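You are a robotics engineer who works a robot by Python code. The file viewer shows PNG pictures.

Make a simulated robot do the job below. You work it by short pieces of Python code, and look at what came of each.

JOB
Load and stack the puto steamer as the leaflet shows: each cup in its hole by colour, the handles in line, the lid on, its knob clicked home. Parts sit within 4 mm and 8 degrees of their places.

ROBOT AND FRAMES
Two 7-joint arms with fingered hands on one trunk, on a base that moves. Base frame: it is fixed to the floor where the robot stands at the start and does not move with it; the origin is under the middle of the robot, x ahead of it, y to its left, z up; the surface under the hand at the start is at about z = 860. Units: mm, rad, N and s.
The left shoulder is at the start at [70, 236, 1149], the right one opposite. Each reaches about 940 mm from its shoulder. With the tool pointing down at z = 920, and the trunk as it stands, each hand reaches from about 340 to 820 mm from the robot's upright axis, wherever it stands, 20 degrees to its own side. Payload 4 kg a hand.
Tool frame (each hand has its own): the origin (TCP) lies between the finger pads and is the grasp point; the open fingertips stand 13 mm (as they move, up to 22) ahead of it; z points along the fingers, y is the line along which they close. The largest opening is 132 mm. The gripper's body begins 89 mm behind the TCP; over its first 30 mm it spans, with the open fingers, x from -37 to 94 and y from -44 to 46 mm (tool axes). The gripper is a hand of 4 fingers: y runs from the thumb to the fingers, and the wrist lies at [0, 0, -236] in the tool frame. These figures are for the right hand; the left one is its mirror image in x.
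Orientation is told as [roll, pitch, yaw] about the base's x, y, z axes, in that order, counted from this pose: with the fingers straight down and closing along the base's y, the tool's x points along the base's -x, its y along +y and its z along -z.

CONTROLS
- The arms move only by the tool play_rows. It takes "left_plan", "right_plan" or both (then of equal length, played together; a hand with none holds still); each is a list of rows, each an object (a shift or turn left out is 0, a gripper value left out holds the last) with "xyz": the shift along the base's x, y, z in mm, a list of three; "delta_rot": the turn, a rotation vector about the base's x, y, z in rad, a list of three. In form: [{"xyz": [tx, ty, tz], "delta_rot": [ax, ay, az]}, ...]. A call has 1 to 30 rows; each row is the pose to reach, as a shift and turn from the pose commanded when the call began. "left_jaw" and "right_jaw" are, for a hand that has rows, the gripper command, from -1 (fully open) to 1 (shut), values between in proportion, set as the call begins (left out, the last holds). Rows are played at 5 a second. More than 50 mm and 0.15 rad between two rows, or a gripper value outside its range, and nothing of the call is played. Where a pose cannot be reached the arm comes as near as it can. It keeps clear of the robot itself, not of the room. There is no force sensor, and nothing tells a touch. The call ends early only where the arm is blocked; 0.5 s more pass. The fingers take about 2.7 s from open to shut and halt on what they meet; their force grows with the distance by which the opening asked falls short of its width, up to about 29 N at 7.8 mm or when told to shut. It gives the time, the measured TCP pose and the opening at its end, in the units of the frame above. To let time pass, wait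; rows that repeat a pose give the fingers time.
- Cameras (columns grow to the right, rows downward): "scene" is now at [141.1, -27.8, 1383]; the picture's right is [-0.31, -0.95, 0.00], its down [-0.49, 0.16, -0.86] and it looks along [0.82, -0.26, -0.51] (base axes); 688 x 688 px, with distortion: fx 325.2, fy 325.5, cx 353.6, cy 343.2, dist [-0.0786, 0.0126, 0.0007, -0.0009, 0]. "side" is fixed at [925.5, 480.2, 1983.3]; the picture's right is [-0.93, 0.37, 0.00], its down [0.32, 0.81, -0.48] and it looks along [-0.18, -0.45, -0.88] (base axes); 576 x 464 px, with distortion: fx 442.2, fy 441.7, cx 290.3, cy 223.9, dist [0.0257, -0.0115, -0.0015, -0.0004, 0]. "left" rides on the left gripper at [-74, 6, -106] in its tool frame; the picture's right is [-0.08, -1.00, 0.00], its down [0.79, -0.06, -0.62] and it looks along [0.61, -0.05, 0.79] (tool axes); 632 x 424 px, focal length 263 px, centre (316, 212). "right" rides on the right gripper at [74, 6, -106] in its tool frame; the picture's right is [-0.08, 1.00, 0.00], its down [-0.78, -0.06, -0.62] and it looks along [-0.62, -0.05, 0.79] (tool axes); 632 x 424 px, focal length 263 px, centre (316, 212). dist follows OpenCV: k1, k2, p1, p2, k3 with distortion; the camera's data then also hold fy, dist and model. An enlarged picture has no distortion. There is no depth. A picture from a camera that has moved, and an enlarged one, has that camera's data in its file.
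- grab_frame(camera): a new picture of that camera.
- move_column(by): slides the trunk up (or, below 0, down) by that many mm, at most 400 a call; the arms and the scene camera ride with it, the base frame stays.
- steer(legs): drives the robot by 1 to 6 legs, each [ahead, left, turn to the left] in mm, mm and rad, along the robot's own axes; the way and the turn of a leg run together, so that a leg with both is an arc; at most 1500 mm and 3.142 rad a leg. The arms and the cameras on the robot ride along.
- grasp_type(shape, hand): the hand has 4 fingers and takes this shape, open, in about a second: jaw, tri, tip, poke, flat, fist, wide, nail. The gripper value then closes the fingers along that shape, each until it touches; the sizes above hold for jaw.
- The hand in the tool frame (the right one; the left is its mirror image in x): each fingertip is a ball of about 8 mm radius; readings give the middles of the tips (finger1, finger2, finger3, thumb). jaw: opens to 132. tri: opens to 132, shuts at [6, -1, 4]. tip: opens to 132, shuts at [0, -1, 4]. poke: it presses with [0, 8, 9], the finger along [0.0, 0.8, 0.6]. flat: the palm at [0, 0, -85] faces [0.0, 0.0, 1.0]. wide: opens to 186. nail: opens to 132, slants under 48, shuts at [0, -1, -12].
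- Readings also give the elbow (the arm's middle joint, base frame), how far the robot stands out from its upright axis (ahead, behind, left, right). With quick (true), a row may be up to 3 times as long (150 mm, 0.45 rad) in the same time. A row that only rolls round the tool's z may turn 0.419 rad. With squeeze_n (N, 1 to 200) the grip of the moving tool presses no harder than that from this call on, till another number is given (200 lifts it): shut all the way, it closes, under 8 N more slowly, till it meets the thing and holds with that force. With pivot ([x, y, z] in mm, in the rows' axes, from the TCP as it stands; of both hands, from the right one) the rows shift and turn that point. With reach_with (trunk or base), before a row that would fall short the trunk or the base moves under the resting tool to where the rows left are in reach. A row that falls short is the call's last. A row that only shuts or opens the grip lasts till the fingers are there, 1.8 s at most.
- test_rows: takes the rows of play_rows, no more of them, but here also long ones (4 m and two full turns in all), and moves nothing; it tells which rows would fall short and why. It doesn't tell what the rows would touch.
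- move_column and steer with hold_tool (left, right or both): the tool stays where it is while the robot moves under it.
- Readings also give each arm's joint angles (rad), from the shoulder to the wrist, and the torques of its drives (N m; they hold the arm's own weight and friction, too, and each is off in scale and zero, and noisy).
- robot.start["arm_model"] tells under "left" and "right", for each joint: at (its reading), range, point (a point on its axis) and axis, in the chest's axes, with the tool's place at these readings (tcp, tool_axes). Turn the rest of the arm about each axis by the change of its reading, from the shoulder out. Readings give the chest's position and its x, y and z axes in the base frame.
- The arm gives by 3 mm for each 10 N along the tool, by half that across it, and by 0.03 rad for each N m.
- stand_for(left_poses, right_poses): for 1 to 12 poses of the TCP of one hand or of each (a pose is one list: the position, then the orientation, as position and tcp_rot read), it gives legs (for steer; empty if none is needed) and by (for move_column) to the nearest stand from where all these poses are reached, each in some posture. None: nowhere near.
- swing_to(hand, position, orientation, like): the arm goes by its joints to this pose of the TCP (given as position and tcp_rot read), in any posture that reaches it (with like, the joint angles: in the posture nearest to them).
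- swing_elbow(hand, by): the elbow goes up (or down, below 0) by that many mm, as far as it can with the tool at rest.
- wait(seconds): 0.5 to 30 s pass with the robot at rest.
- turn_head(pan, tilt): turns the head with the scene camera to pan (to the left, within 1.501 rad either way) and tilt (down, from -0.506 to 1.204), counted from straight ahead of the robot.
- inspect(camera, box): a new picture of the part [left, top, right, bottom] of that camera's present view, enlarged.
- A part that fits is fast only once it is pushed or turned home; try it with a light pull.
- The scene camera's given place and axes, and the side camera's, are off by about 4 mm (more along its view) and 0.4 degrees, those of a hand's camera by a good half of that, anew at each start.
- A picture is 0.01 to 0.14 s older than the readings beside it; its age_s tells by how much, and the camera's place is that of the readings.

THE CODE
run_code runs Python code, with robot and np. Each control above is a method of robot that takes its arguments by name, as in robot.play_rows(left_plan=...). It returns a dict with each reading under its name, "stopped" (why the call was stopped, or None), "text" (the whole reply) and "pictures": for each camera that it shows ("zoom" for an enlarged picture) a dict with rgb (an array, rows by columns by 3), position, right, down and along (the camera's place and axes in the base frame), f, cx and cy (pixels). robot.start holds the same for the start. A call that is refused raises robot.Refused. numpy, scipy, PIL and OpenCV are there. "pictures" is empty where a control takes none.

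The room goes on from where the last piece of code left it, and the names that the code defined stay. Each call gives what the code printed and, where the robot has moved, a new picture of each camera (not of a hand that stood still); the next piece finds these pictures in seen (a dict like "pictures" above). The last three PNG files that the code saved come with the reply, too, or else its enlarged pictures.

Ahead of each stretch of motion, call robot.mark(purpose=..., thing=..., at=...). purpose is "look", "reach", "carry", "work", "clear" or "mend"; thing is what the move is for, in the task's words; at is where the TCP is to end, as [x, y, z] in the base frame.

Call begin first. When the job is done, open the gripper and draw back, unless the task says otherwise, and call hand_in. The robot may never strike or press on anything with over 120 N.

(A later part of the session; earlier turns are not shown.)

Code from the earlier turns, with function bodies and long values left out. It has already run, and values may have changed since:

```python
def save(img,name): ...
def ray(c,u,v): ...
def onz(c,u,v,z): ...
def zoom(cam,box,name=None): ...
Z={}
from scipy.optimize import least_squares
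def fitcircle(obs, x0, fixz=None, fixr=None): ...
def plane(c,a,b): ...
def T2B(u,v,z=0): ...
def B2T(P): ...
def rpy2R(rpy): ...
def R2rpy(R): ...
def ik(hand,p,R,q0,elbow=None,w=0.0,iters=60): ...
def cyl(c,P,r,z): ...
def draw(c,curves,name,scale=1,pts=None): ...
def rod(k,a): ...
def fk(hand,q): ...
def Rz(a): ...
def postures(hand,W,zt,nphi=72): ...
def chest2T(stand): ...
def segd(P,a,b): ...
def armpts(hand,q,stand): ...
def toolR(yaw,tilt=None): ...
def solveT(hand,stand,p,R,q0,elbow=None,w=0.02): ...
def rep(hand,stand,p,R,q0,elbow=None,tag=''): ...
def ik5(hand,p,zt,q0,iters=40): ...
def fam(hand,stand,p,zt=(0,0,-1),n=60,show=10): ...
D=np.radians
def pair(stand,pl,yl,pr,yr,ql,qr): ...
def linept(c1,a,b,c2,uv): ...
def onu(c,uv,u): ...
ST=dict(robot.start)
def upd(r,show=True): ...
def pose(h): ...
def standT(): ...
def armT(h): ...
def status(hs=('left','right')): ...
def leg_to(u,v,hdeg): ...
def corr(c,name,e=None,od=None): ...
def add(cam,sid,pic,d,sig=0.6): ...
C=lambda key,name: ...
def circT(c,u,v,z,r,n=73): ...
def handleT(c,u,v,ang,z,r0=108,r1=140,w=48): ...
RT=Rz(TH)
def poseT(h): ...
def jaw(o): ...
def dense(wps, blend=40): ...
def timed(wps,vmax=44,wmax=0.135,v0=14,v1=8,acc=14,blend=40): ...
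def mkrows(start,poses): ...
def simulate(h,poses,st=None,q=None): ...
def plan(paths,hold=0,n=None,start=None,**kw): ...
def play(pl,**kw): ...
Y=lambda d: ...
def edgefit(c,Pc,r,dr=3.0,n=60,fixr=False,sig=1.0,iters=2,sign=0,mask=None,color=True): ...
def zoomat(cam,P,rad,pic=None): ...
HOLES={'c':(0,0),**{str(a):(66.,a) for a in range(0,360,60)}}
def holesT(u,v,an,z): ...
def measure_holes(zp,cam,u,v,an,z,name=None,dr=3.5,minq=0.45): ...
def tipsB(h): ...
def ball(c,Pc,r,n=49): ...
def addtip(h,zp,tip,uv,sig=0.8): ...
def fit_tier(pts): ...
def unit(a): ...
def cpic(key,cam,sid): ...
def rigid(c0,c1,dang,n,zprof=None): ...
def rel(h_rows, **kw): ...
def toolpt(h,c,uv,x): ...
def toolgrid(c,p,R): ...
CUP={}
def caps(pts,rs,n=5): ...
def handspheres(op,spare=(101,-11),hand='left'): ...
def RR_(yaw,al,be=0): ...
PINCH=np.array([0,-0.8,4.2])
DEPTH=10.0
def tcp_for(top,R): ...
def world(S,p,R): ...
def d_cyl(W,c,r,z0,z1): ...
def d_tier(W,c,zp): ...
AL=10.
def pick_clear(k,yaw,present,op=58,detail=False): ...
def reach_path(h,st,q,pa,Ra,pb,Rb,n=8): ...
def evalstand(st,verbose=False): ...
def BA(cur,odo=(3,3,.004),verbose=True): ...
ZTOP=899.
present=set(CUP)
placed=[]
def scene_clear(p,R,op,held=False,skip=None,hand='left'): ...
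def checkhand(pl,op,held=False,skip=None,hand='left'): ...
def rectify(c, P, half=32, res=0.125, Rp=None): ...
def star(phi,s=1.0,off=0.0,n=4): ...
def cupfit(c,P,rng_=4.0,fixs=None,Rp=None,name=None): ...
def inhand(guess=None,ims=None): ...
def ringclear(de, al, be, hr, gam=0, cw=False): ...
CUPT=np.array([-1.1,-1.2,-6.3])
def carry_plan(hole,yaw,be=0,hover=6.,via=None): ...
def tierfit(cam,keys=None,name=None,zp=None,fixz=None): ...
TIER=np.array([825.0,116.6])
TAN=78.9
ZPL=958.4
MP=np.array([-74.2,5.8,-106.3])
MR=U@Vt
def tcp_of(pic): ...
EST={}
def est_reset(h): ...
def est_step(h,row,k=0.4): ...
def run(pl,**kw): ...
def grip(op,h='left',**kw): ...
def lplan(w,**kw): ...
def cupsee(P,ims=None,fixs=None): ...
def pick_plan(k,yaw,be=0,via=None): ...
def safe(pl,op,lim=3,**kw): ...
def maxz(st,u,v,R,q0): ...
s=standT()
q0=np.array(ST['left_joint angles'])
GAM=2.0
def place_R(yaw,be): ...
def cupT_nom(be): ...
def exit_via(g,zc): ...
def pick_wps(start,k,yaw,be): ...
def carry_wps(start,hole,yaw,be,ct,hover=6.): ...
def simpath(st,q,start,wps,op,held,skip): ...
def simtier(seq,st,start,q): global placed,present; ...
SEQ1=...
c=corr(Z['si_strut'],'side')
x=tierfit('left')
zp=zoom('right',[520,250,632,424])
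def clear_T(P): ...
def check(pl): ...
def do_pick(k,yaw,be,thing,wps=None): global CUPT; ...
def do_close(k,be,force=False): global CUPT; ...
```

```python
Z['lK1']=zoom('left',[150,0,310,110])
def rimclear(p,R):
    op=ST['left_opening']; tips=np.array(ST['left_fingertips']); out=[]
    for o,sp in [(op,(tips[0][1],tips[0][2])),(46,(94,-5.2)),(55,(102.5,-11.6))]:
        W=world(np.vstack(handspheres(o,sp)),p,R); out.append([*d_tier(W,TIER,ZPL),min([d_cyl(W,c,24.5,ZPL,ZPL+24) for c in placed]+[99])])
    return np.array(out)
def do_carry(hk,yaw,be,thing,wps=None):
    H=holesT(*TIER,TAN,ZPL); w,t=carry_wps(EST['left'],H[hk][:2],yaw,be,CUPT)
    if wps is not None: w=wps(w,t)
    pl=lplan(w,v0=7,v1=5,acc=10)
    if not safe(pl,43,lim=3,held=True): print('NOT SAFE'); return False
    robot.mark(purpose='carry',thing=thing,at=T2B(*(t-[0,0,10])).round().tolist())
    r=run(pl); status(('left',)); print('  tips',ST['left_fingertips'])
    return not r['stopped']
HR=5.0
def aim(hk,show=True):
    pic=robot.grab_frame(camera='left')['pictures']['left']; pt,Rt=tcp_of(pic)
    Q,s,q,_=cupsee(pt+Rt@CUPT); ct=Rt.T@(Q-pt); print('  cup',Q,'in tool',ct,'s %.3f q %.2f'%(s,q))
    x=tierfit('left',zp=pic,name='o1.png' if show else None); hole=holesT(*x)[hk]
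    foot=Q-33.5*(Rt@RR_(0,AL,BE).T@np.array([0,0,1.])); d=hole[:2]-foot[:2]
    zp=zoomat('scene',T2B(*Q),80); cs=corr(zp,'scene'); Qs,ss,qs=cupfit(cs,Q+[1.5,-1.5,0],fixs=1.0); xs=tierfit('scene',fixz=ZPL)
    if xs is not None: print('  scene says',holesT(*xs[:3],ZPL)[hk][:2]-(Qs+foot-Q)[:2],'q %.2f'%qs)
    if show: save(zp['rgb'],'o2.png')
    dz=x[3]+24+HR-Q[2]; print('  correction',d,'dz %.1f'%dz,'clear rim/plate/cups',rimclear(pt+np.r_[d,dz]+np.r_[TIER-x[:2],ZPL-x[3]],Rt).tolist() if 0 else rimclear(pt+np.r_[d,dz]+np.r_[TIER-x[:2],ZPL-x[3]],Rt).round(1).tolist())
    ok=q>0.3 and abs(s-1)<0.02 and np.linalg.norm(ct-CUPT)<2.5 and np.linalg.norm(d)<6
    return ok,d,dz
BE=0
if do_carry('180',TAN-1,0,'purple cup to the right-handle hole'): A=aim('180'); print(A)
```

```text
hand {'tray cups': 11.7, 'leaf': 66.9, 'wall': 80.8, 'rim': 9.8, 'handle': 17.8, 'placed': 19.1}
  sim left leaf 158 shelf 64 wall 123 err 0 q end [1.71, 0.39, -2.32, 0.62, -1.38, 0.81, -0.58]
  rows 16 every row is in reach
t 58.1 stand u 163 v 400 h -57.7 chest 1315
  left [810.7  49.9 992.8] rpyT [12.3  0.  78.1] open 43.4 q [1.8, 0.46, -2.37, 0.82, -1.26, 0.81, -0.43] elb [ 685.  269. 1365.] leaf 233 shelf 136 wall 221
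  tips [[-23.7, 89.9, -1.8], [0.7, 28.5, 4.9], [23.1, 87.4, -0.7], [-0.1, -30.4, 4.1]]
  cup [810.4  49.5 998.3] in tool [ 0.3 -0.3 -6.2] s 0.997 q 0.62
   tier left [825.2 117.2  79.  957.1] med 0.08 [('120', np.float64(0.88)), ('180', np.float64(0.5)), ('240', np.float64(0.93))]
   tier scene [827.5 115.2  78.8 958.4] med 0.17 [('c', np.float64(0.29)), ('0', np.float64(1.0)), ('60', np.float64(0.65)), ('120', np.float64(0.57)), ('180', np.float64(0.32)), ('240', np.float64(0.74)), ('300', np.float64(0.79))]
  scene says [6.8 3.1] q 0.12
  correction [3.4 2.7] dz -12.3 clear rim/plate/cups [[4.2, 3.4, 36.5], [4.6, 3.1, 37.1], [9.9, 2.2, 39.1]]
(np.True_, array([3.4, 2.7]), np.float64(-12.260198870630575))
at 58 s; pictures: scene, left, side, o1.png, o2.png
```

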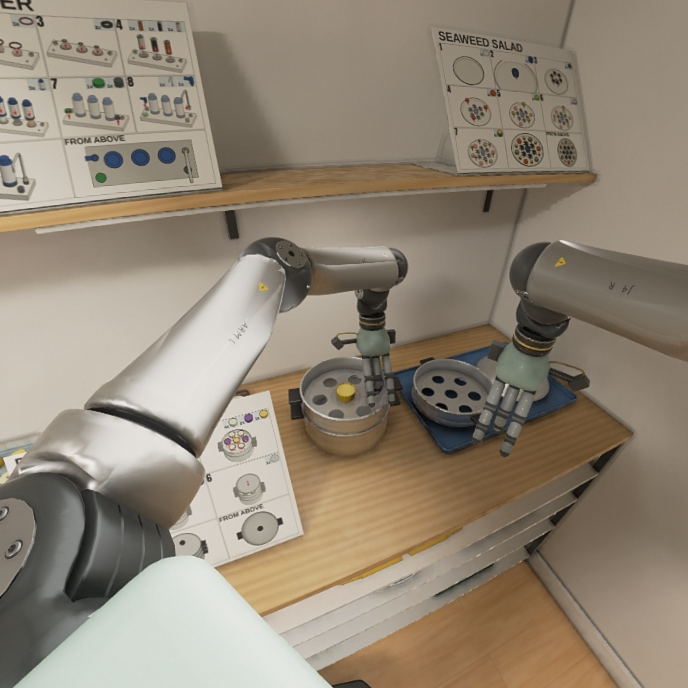

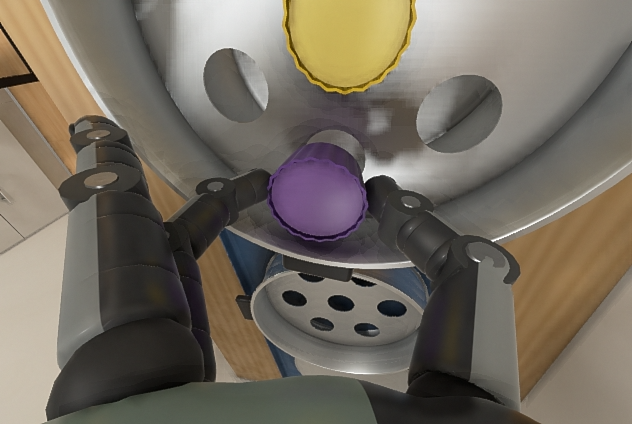

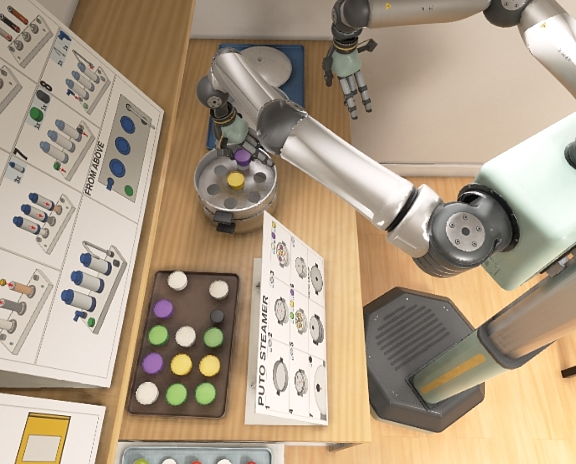

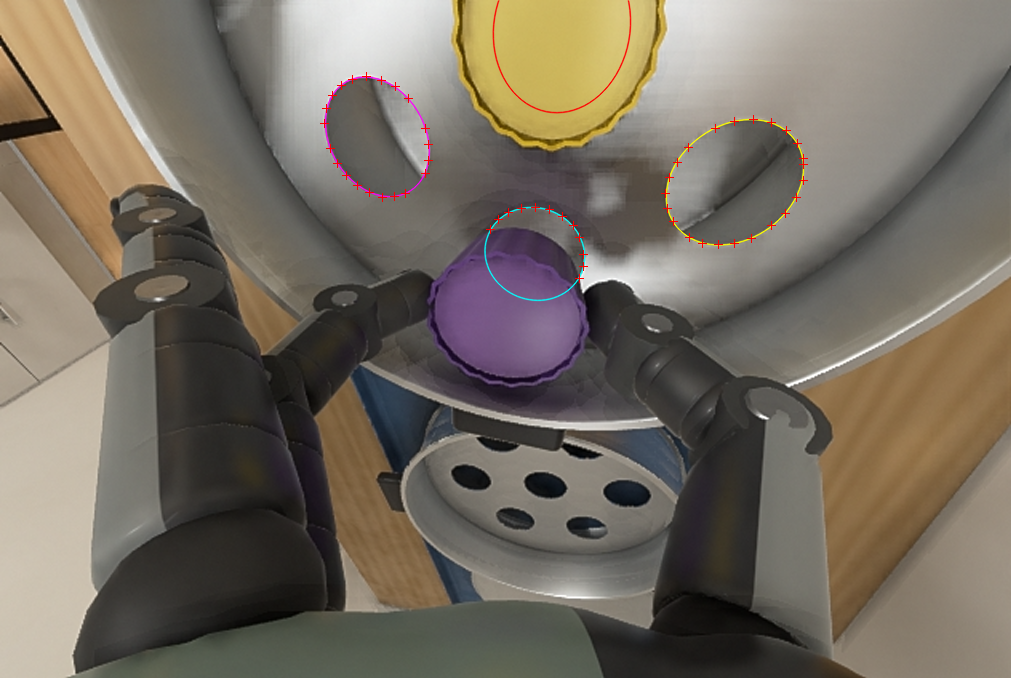

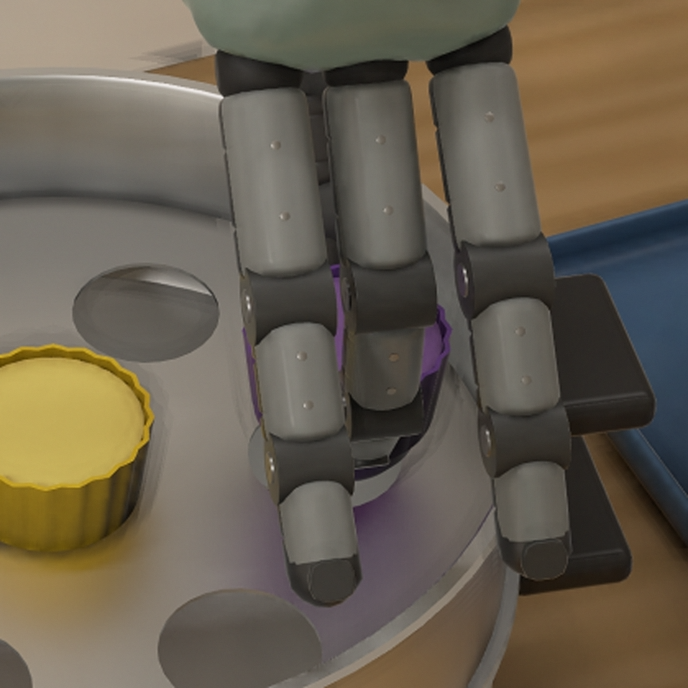

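```python
def do_insert(hk,A,thing):
    ok,d,dz=A
    if not ok: print('NOT OK'); return False
    rows=[{'xyz':(RT@np.array([d[0]*f,d[1]*f,z])).round(2).tolist()} for f,z in ((0.8,-1.5),(1,dz*0.4),(1,dz*0.8),(1,dz))]
    r=upd(robot.play_rows(left_plan=rows)); est_step('left',rows[-1]); status(('left',))
    ok,d2,dz2=aim(hk,show=False)
    if np.linalg.norm(d2)>2.6 or dz2<-2.5: print('CHECK before release',d2,dz2); return False
    return do_release(hk,thing)
def do_release(hk,thing):
    robot.mark(purpose='clear',thing=thing,at=np.round(ST['left_position']).tolist())
    r=grip(55); pic=robot.grab_frame(camera='left')['pictures']['left']; x=tierfit('left',zp=pic); hole=holesT(*x)[hk]
    Q,s,q,(pt,Rt)=cupsee(hole+[0,0,24]); print('  seated: off',(Q-hole)[:2],'s %.3f q %.2f'%(s,q),'height off %.1f'%((s-1)*(B2T(pic['position'])[2]-Q[2])))
    placed.append(holesT(*TIER,TAN,ZPL)[hk][:2]+(Q-hole)[:2]); return np.linalg.norm((Q-hole)[:2])<3.3 and abs(s-1)<0.022
print(do_insert('180',A,'purple cup'))
zp=zoomat('side',T2B(*TIER,ZPL+15),125); save(zp['rgb'],'o1.png')
```

```text
t 59.9 stand u 163 v 400 h -57.7 chest 1315
  left [813.4  52.4 979.6] rpyT [12.3  0.1 78.1] open 43.4 q [1.77, 0.46, -2.37, 0.81, -1.24, 0.8, -0.43] elb [ 687.  269. 1356.] leaf 223 shelf 146 wall 218
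  cup [814.8  52.1 984.9] in tool [ 0.3 -0.3 -6.2] s 1.002 q 0.58
   tier left [826.1 116.2  79.1 957.3] med 0.09 [('c', np.float64(0.22)), ('120', np.float64(0.78)), ('180', np.float64(0.28)), ('240', np.float64(0.89))]
   tier scene [827.7 115.3  78.9 958.4] med 0.17 [('c', np.float64(0.36)), ('0', np.float64(1.0)), ('60', np.float64(0.65)), ('120', np.float64(0.51)), ('240', np.float64(0.62)), ('300', np.float64(0.81))]
  scene says [-1.4  0.9] q 0.12
  correction [ 0.1 -0.8] dz 1.4 clear rim/plate/cups [[4.4, 3.4, 36.5], [4.7, 3.1, 37.1], [10.1, 2.1, 39.1]]
   tier left [826.2 116.2  79.1 957.3] med 0.07 [('c', np.float64(0.24)), ('120', np.float64(0.71)), ('180', np.float64(0.28)), ('240', np.float64(0.82))]
  seated: off [ 0.7 -0.2] s 0.997 q 0.62 height off -0.3
True
at 61 s; pictures: scene, left, side, o1.png
```

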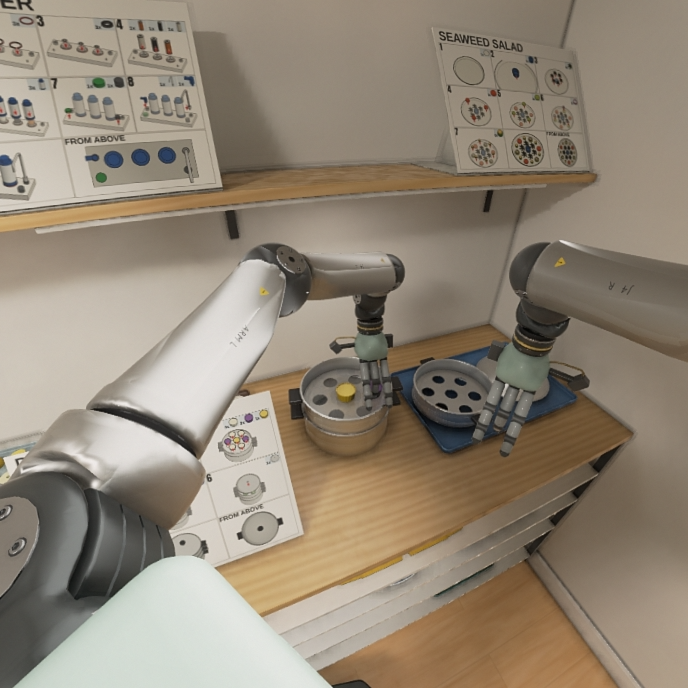

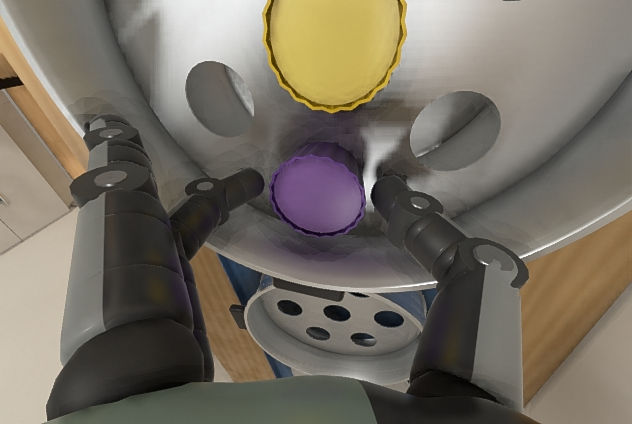

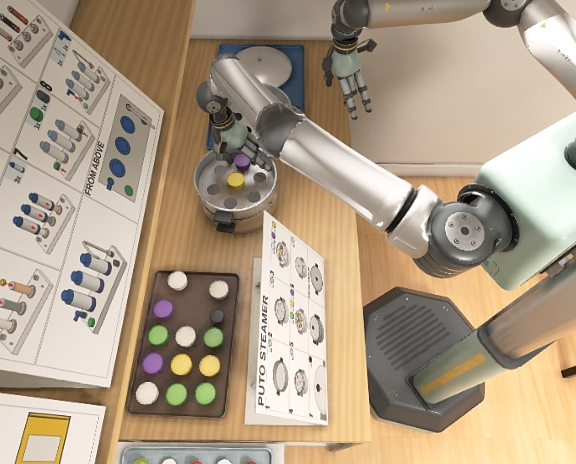

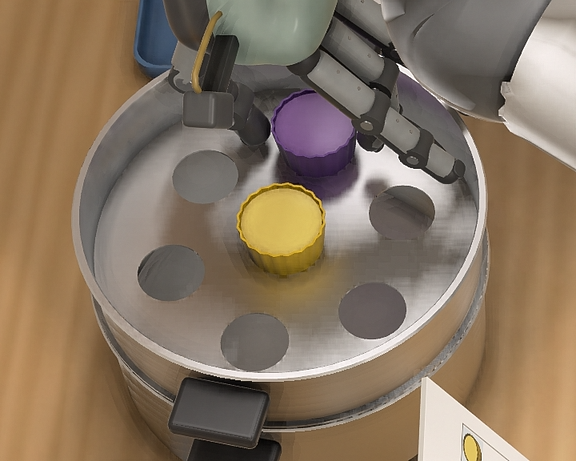

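```python
import os,glob
zp=zoom('side',[115,265,250,425]); c=corr(zp,'side'); save(zp['rgb'],'o1.png')
sc_=robot.grab_frame(camera='side')['pictures']['side']
print('moved white',B2T(onz(corr(sc_,'side'),177,280,899)))
for k in sorted(present):
    if k=='K': continue
    g0=[*(CUP[k]+[1.9,-2.7]),ZTOP] if k!='W1' else B2T(onz(corr(sc_,'side'),177.5,279.5,899))
    P,s,q=cupfit(c,g0,fixs=1.003); print(k,P[:2]+[-1.9,2.7],'moved',P[:2]+[-1.9,2.7]-CUP[k],'q %.2f'%q)
R=RT@RR_(132.9,10.1,0.3); p=T2B(924.3,460.9,893.7); Rc=R@MR
cam=dict(position=p+R@MP,right=Rc[:,0],down=Rc[:,1],along=Rc[:,2],f=262.6,cx=316,cy=212); cam=corr(cam,'left')
print('at 54 s: W1',B2T(onz(cam,272,297,899)),'P1',B2T(onz(cam,392,280,899)),'W3',B2T(onz(cam,461,100,899)))
print(sorted(os.listdir('.'))[-60:])
```

```text
moved white [968.9 379.4 899. ]
G1 [994.1 525. ] moved [0. 0.] q 0.60
G2 [858.1 528.6] moved [-0. -0.] q 0.72
G3 [929.4 660.7] moved [0. 0.] q 0.68
G4 [863.4 657.7] moved [ 0. -0.] q 0.73
P1 [992.5 457.9] moved [ 0. -0.] q 0.61
P3 [995.8 591.9] moved [-0.  0.] q 0.70
W1 [967.2 380.6] moved [ 44.5 -12.1] q 0.81
W2 [856.9 403.8] moved [-0. -0.] q 0.87
W3 [926.2 526.7] moved [0. 0.] q 0.87
W4 [997.5 658.8] moved [ 0. -0.] q 0.85
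Y2 [927.8 593.6] moved [ 0. -0.] q 0.83
Y3 [859.9 595.5] moved [-0. -0.] q 0.83
at 54 s: W1 [966.5 383.4 899. ] P1 [990.3 462.  899. ] W3 [922.9 531.4 899. ]
['.link', '.mark', '.new', '.shown', 'now.json', 'o0.png', 'o1.png', 'o2.png', 'o3.png', 'o_left.png', 'o_right.png', 'o_scene.png', 'o_side.png', 'pics', 'printed.txt']
at 61 s; pictures: o1.png
```

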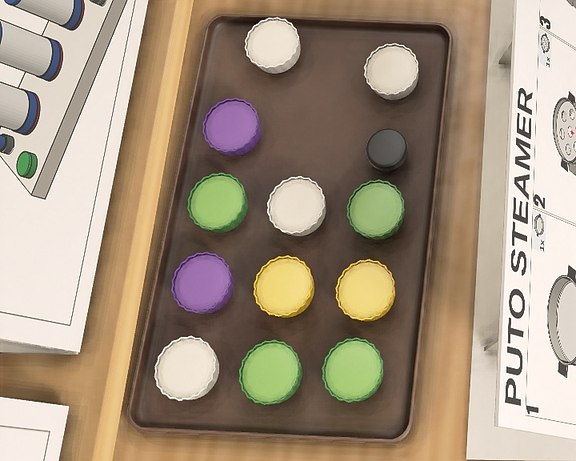

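```python
CUP['W1']=np.array([967.2,380.6]); SOFF=np.array([-1.9,2.7])
def traycheck(need=None):
    zp=zoom('side',[115,265,250,425]); c=corr(zp,'side'); bad=[]
    for k in sorted(present):
        if k=='K': continue
        P,s,q=cupfit(c,[*(CUP[k]-SOFF),ZTOP],rng_=1.2,fixs=1.003); d=P[:2]+SOFF-CUP[k]
        if q<0.4 or np.linalg.norm(d)>1: bad.append((k,d.round(1).tolist(),round(q,2)))
    print('  tray:',bad or 'all in place'); return bad
def exit_via(g,zc):
    d=np.array([0.42,0.907]) if g[0]>890 else np.array([0.3,0.954])
    return [(np.r_[TIER+d*170,zc],None,45)]+([(np.r_[g[0]-5,g[1]*0.35+400*0.65,962],None,50)] if g[1]>500 else [])
def pick_wps(start,k,yaw,be):
    p,R0_=start; R=RR_(yaw,AL,be); g=tcp_for([*CUP[k],ZTOP],R)+[0,0,0.3]; zc=ZPL+38+30; up=-R0_[:,2]
    return [(p+np.r_[up[:2]*20,max(zc-p[2],5)],R0_,22)]+exit_via(g,zc)+[(g+[0,0,58],R,26),(g,R)],g
def carry_wps(start,hole,yaw,be,ct,hover=6.):
    p,R0_=start; R=place_R(yaw,be); up=R@RR_(0,AL,be).T@np.array([0,0,1.]); tgt=np.array([*hole,ZPL+hover])+33.5*up-R@ct; zc=ZPL+38+27+10
    via=exit_via(p,zc)[::-1]
    return [([p[0],p[1],p[2]+60],R0_,18)]+via+[([tgt[0],tgt[1],zc],R,25),(tgt,R)],tgt
TIER=np.array([825.4,116.6]); ZPL=958.0
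for y in (150,165,180,200,210,220): print(y,np.array(pick_clear('W2',y,present,detail=True)))
if not traycheck(): ok=do_pick('W2',208,0,'white cup for the near hole'); print(ok)
```

```text
150 [ 11.1  34.2 153.   19.7]
165 [  3.   46.3 153.4  17.2]
180 [ -0.1  26.6 157.1  16.5]
200 [  5.4  11.2 157.7  17.9]
210 [ 11.3  12.8 143.7  14.9]
220 [ 18.   20.5 131.9   9.9]
  tray: all in place
  hand {'tray cups': 9.8, 'leaf': 12.0, 'wall': 135.9, 'rim': 9.3, 'handle': 14.0, 'placed': 4.6}
  sim left leaf 100 shelf 75 wall 182 err 0 q end [1.88, 1.72, -2.19, 1.75, -1.09, -0.09, 1.5]
  rows 23 every row is in reach
t 66.9 stand u 163 v 400 h -57.7 chest 1317
  left [855.9 403.1 893.2] rpyT [   9.8    0.  -152.1] open 58.4 q [1.83, 1.74, -2.14, 1.78, -1.09, -0.1, 1.5] elb [ 681.  675. 1291.] leaf 99 shelf 200 wall 240
  cup [855.5 403.7 899. ] s 1.010 q 0.93 off in tool [-1.9  0.3  0.3]
  closed 43.6 [[-23.7, 92.8, -3.4], [0.2, 28.4, 5.6], [22.7, 94.5, -6.1], [-0.2, -31.6, 2.9]] cup in tool [-1.6 -0.7 -5.3] s 1.013 q 0.92
True
at 68 s; pictures: scene, left, side, 201_zoom.png, 205_zoom.png, 208_zoom.png
```

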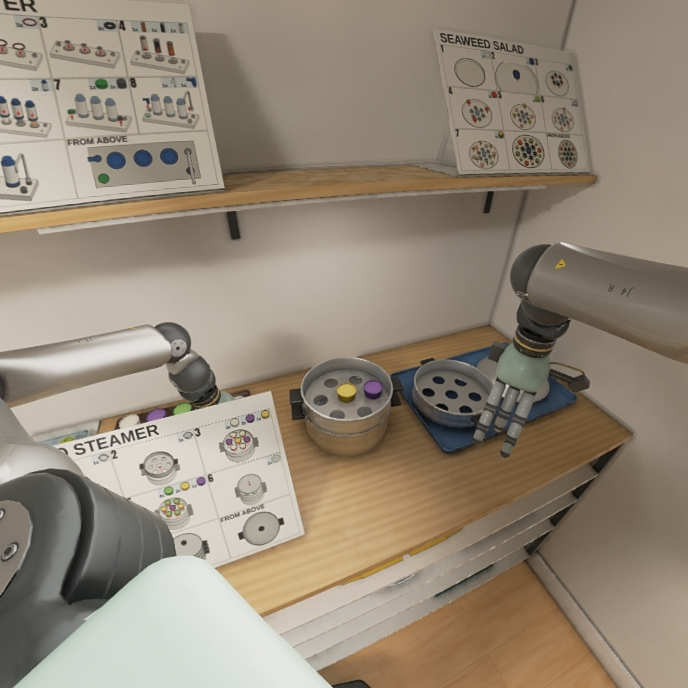

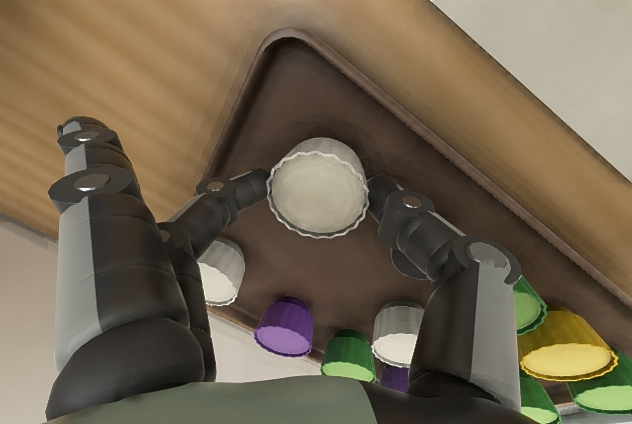

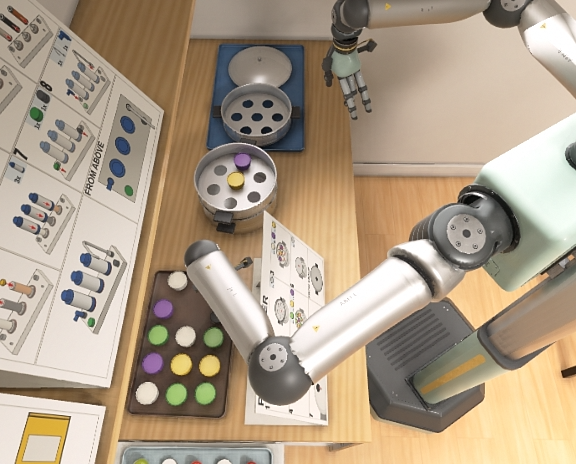

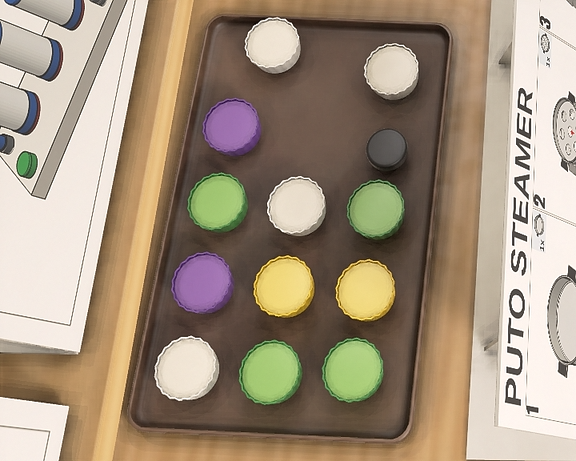

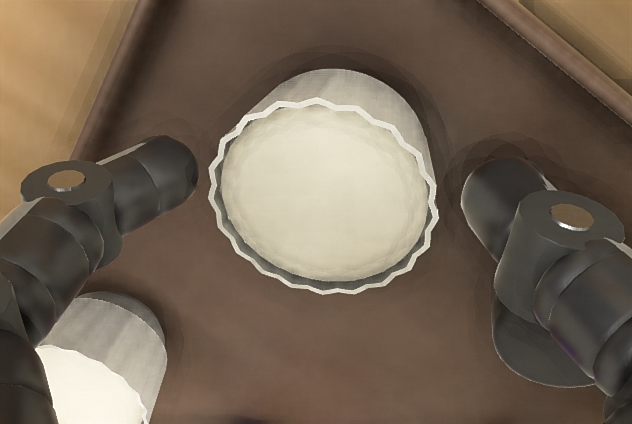

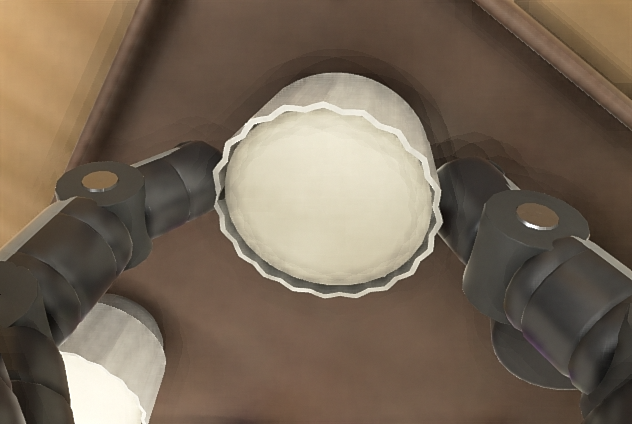

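```python
def cupsee(P,ims=None,fixs=None):
    zp=zoomat('left',T2B(*P),45); c=corr(zp,'left'); Q,s,q=cupfit(c,P,name=ims,fixs=fixs); o=B2T(c['position'])
    if q>0.5: Q=o+(Q-o)/(1+0.5*(s-1.002))
    return Q,s,q,tcp_of(zp)
def aim(hk,show=True):
    pic=robot.grab_frame(camera='left')['pictures']['left']; pt,Rt=tcp_of(pic)
    Q,s,q,_=cupsee(pt+Rt@CUPT); ct=Rt.T@(Q-pt); print('  cup',Q,'in tool',ct,'s %.3f q %.2f'%(s,q))
    x=tierfit('left',zp=pic,name='o1.png' if show else None); hole=holesT(*x)[hk]
    foot=Q-33.5*(Rt@RR_(0,AL,BE).T@np.array([0,0,1.])); d=hole[:2]-foot[:2]
    dz=x[3]+24+HR-Q[2]; rc=rimclear(pt+np.r_[d,dz]+np.r_[TIER-x[:2],ZPL-x[3]],Rt); print('  correction',d,'dz %.1f'%dz,'clear rim/plate/cups',rc.round(1).tolist())
    ok=q>0.3 and abs(s-1)<0.025 and np.linalg.norm(ct-CUPT)<2.5 and np.linalg.norm(d)<6 and rc.min()>0.8 and np.linalg.norm(x[:2]-TIER)<3
    return ok,d,dz
BE=0
if do_carry('120',TAN+120,0,'white cup to the near hole'):
    A=aim('120'); print(do_insert('120',A,'white cup'))
zp=zoomat('scene',T2B(*TIER,ZPL+15),125); save(zp['rgb'],'o2.png')
```

```text
hand {'tray cups': 15.1, 'leaf': 11.5, 'wall': 136.7, 'rim': 9.7, 'handle': 16.2, 'placed': 14.0}
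  sim left leaf 99 shelf 82 wall 224 err 0 q end [1.78, 0.98, -1.94, 1.69, -1.18, 0.0, 2.04]
  rows 14 every row is in reach
t 71.7 stand u 163 v 400 h -57.7 chest 1318
  left [766.   93.7 993. ] rpyT [  12.     0.  -161.5] open 43.1 q [1.77, 1.0, -1.9, 1.72, -1.21, -0.02, 2.04] elb [ 748.  438. 1349.] leaf 179 shelf 140 wall 329
  tips [[-23.3, 86.3, -0.8], [0.2, 28.4, 5.6], [23.0, 87.5, -0.7], [-0.2, -31.6, 2.9]]
  cup [764.9  97.3 998.2] in tool [-1.9 -0.5 -5.9] s 1.015 q 0.68
   tier left [822.8 115.9  79.1 958. ] med 0.16 [('c', np.float64(0.26)), ('0', np.float64(0.81)), ('60', np.float64(0.38)), ('120', np.float64(0.24)), ('240', np.float64(0.62)), ('300', np.float64(0.44))]
  correction [-4.9 -2. ] dz -11.2 clear rim/plate/cups [[3.3, 3.9, 8.4], [3.8, 3.6, 7.8], [9.8, 2.7, 5.5]]
t 73.1 stand u 163 v 400 h -57.7 chest 1318
  left [760.7  93.8 981.6] rpyT [  12.     0.  -161.5] open 43.1 q [1.76, 0.99, -1.92, 1.72, -1.18, -0.03, 2.06] elb [ 747.  433. 1347.] leaf 174 shelf 142 wall 330
  cup [759.9  95.5 988.1] in tool [-2.  -0.6 -6. ] s 1.018 q 0.68
   tier left [822.8 116.7  79.1 959.6] med 0.24 [('c', np.float64(0.31)), ('0', np.float64(0.69)), ('60', np.float64(0.26)), ('120', np.float64(0.26)), ('240', np.float64(0.6)), ('300', np.float64(0.49))]
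  correction [0.1 0.6] dz 0.5 clear rim/plate/cups [[3.2, 3.8, 8.2], [3.7, 3.5, 7.6], [9.7, 2.6, 5.3]]
   tier left [823.3 116.7  79.2 959.1] med 0.22 [('0', np.float64(0.82)), ('60', np.float64(0.35)), ('120', np.float64(0.29)), ('240', np.float64(0.53)), ('300', np.float64(0.4))]
  seated: off [-1.5 -0.2] s 0.993 q 0.74 height off -0.7
True
at 75 s; pictures: scene, left, side, o1.png, o2.png
```

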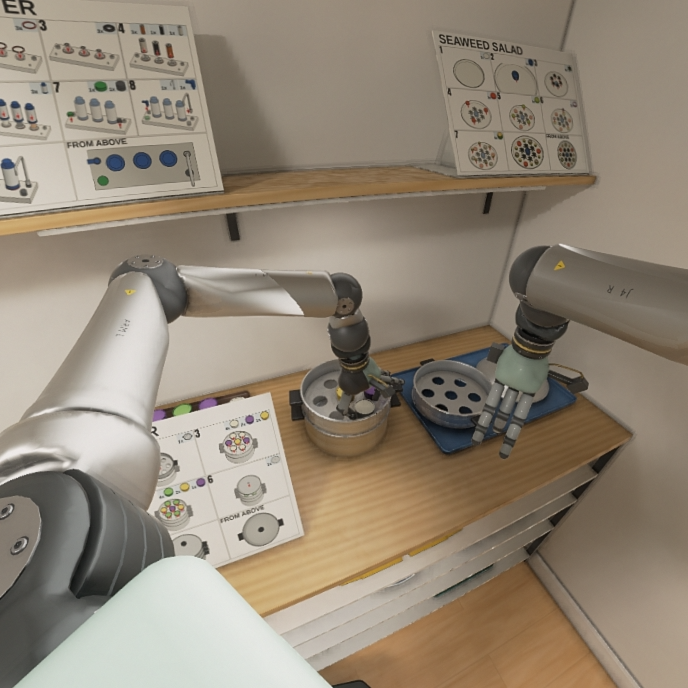

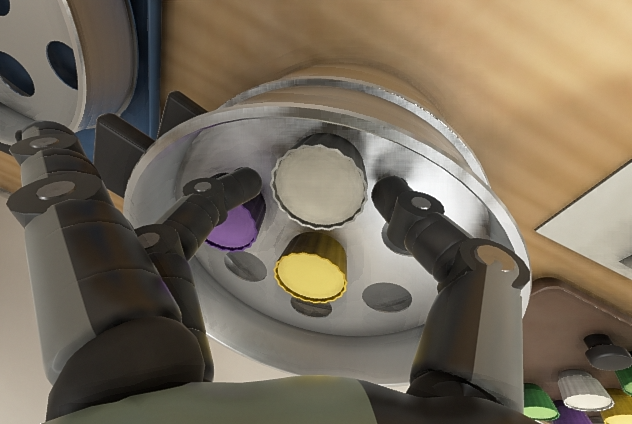

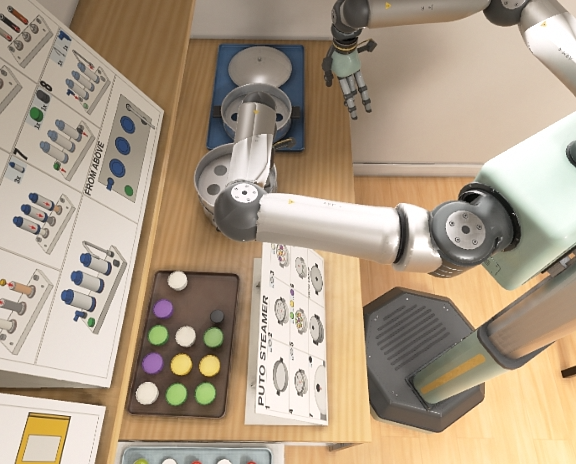

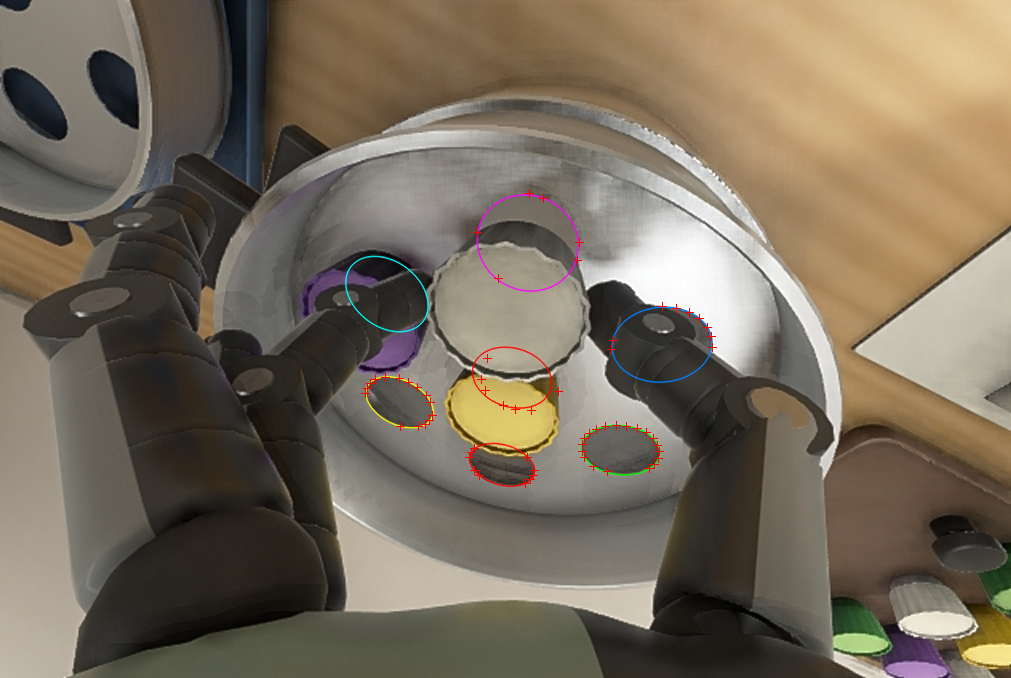

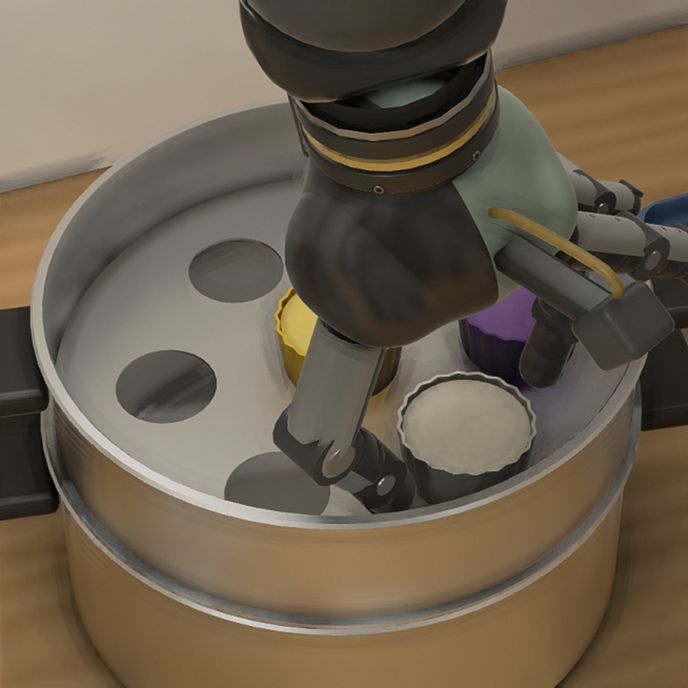

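```python
filled={'c','180','120'}
def freeholes(): return [k for k in HOLES if k not in filled]
pic=robot.grab_frame(camera='left')['pictures']['left']; x=tierfit('left',keys=freeholes(),zp=pic); c=corr(pic,'left')
for dz in (36,38,40):
    for r0 in (107.5,111.5):
        Pc,r,q,rms,pts=edgefit(c,T2B(x[0],x[1],x[3]+dz),r0,dr=2.2,n=150,sig=0.7); print('left',dz,B2T(Pc)[:2]-x[:2],'r %.1f q %.2f'%(r,q))
zp=zoomat('scene',T2B(*TIER,ZPL+15),125); xs=tierfit('scene',keys=freeholes(),zp=zp,fixz=ZPL); c=corr(zp,'scene')
for dz in (36,38,40):
    for r0 in (107.5,111.5):
        Pc,r,q,rms,pts=edgefit(c,T2B(xs[0],xs[1],ZPL+dz),r0,dr=2.2,n=150,sig=0.7); print('scene',dz,B2T(Pc)[:2]-xs[:2],'r %.1f q %.2f'%(r,q))
draw(corr(pic,'left'),[circT(corr(pic,'left'),x[0],x[1],x[3]+38,r,200) for r in (107.7,111.3)],'o1.png',scale=2)
```

```text
tier left [823.2 116.7  79.1 959.2] med 0.17 [('0', np.float64(0.79)), ('60', np.float64(0.35)), ('240', np.float64(0.54)), ('300', np.float64(0.47))]
left 36 [4.9 1.1] r 111.5 q 0.38
left 36 [5.7 1.4] r 115.9 q 0.33
left 38 [2.  0.4] r 109.2 q 0.39
left 38 [2.5 0.6] r 113.3 q 0.33
left 40 [-0.7 -0.2] r 107.0 q 0.39
left 40 [-0.4  0. ] r 111.0 q 0.32
   tier scene [828.1 115.   78.9 958. ] med 0.17 [('0', np.float64(0.99)), ('60', np.float64(0.49)), ('240', np.float64(0.33)), ('300', np.float64(0.72))]
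scene 36 [ 3.8 -1.9] r 109.0 q 0.67
scene 36 [ 1.9 -1.1] r 112.9 q 0.54
scene 38 [ 1.7 -1.1] r 108.6 q 0.66
scene 38 [-0.1 -0.3] r 112.4 q 0.56
scene 40 [-0.3 -0.4] r 108.2 q 0.67
scene 40 [-2.4  0.5] r 111.9 q 0.53
at 75 s; pictures: o1.png
```

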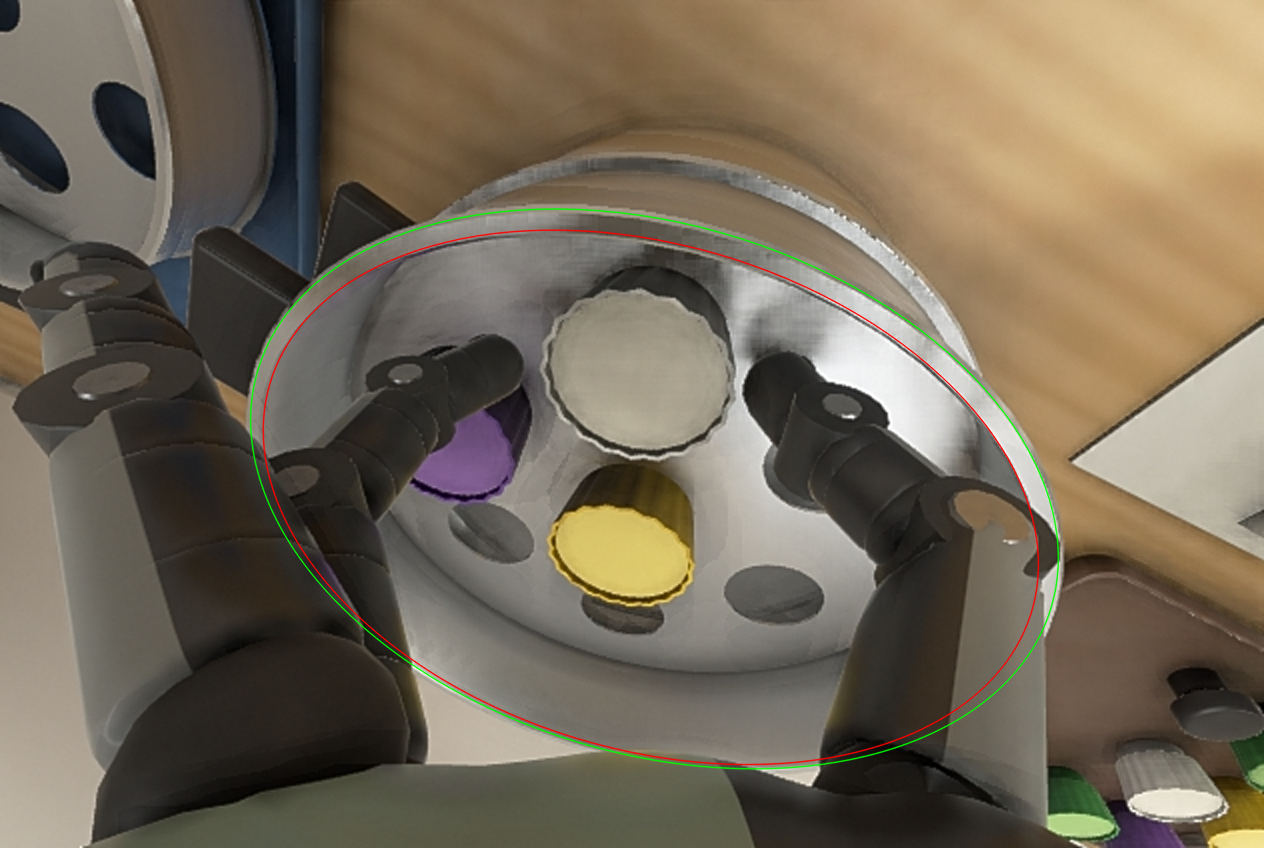

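```python
RIMH=39.5; HR=5.5
def d_tier(W,c,zp):
    r=np.hypot(W[:,0]-c[0],W[:,1]-c[1]); dr=np.abs(r-109.7)-2; dz=W[:,2]-(zp+RIMH)
    d=np.hypot(np.maximum(dr,0),np.maximum(dz,0))-W[:,3]
    return d.min(),(W[:,2]-W[:,3]-zp)[r<108].min()
def tierfit(cam,keys=None,name=None,zp=None,fixz=None):
    zp=zp or (zoomat(cam,T2B(*TIER,ZPL+15),130) if cam!='left' else robot.grab_frame(camera='left')['pictures']['left']); c=corr(zp,cam)
    x=np.array([*TIER,TAN,ZPL]); keys=freeholes() if keys is None else keys
    for it,dr in enumerate((3.5,1.8)):
        H=holesT(*x); rays=[]; allp=[]; used=[]
        for k in keys:
            Pc,r,q,rms,pts=edgefit(c,T2B(*H[k]),18.45,dr=dr,fixr=True,sig=0.7,n=72)
            if q>0.2 and np.linalg.norm(B2T(Pc)-H[k])<dr+1:
                used.append((k,round(float(q),2))); allp+=list(pts); rays+=[(k,18.45,0,1.0,*[B2T(y) for y in ray(c,*uv)]) for uv in pts]
        if it or not used:
            for r0 in (107.7,111.7):
                Pc,r,q,rms,pts=edgefit(c,T2B(x[0],x[1],x[3]+RIMH),r0,dr=1.9,fixr=True,sig=0.7,n=150)
                if q>0.12: used.append((r0,round(float(q),2))); allp+=list(pts); rays+=[('c',r0,RIMH,0.5,*[B2T(y) for y in ray(c,*uv)]) for uv in pts]
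        if not rays: return None
        O=np.array([r[4] for r in rays]);Dd=np.array([r[5] for r in rays]); ks=[r[0] for r in rays]; rr,dz,w=[np.array([r[i] for r in rays]) for i in (1,2,3)]
        def res(x):
            z=fixz or x[3]; P=O+Dd*((z+dz-O[:,2])/Dd[:,2])[:,None]; Hh=holesT(x[0],x[1],x[2],z)
            return np.r_[w*(np.linalg.norm(P[:,:2]-np.array([Hh[k][:2] for k in ks]),axis=1)-rr),(x[2]-TAN)/0.5,(x[3]-ZPL)/1.5]
        s=least_squares(res,x,loss='cauchy',f_scale=0.25); x=s.x.copy()
        if fixz: x[3]=fixz
    if name: draw(c,[circT(c,*h,18.45) for k,h in holesT(*x).items() if k in keys],name,scale=1.6,pts=allp[::3])
    print('   tier',cam,x,'med %.2f'%np.median(np.abs(s.fun)),used); return x
_rel=do_release
def do_release(hk,thing):
    filled.add(hk); return _rel(hk,thing)
tierfit('left'); tierfit('scene',fixz=ZPL)
for y in (120,135,150): print(y,np.array(pick_clear('W1',y,present,detail=True)))
if not traycheck(): ok=do_pick('W1',136,0,'white cup for the far right hole'); print(ok)
```

```text
tier left [823.3 116.7  79.1 959.1] med 0.15 [('0', 0.82), ('60', 0.33), ('240', 0.61), ('300', 0.43), (107.7, 0.36), (111.7, 0.34)]
   tier scene [827.9 115.   79.  958. ] med 0.14 [('0', 1.0), ('60', 0.47), ('240', 0.33), ('300', 0.74), (107.7, 0.43), (111.7, 0.32)]
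120 [19.1 99.3 32.4 14.1]
135 [  7.8 108.7  38.9  11.9]
150 [ -0.3 123.5  42.7  11.8]
  tray: all in place
  hand {'tray cups': 7.2, 'leaf': 39.6, 'wall': 39.4, 'rim': 9.4, 'handle': 19.4, 'placed': 2.6}
  sim left leaf 161 shelf 77 wall 81 err 0 q end [1.61, 1.19, -2.21, 0.88, -1.09, 0.56, 0.01]
  rows 14 every row is in reach
t 78.3 stand u 163 v 400 h -57.7 chest 1319
  left [968.8 380.9 893.2] rpyT [ 10.1   0.  136.5] open 57.9 q [1.6, 1.24, -2.14, 0.92, -1.13, 0.5, -0.0] elb [ 747.  520. 1306.] leaf 163 shelf 150 wall 82
  cup [965.8 381.6 898.6] s 0.994 q 0.91 off in tool [-2.3  1.5 -0.5]
  closed 42.6 [[-23.7, 87.9, -1.6], [0.2, 28.8, 4.8], [23.5, 88.6, -2.1], [0.5, -30.2, 3.4]] cup in tool [-1.6 -0.5 -6.1] s 1.007 q 0.88
True
at 80 s; pictures: scene, left, side, 232_zoom.png, 236_zoom.png, 239_zoom.png
```

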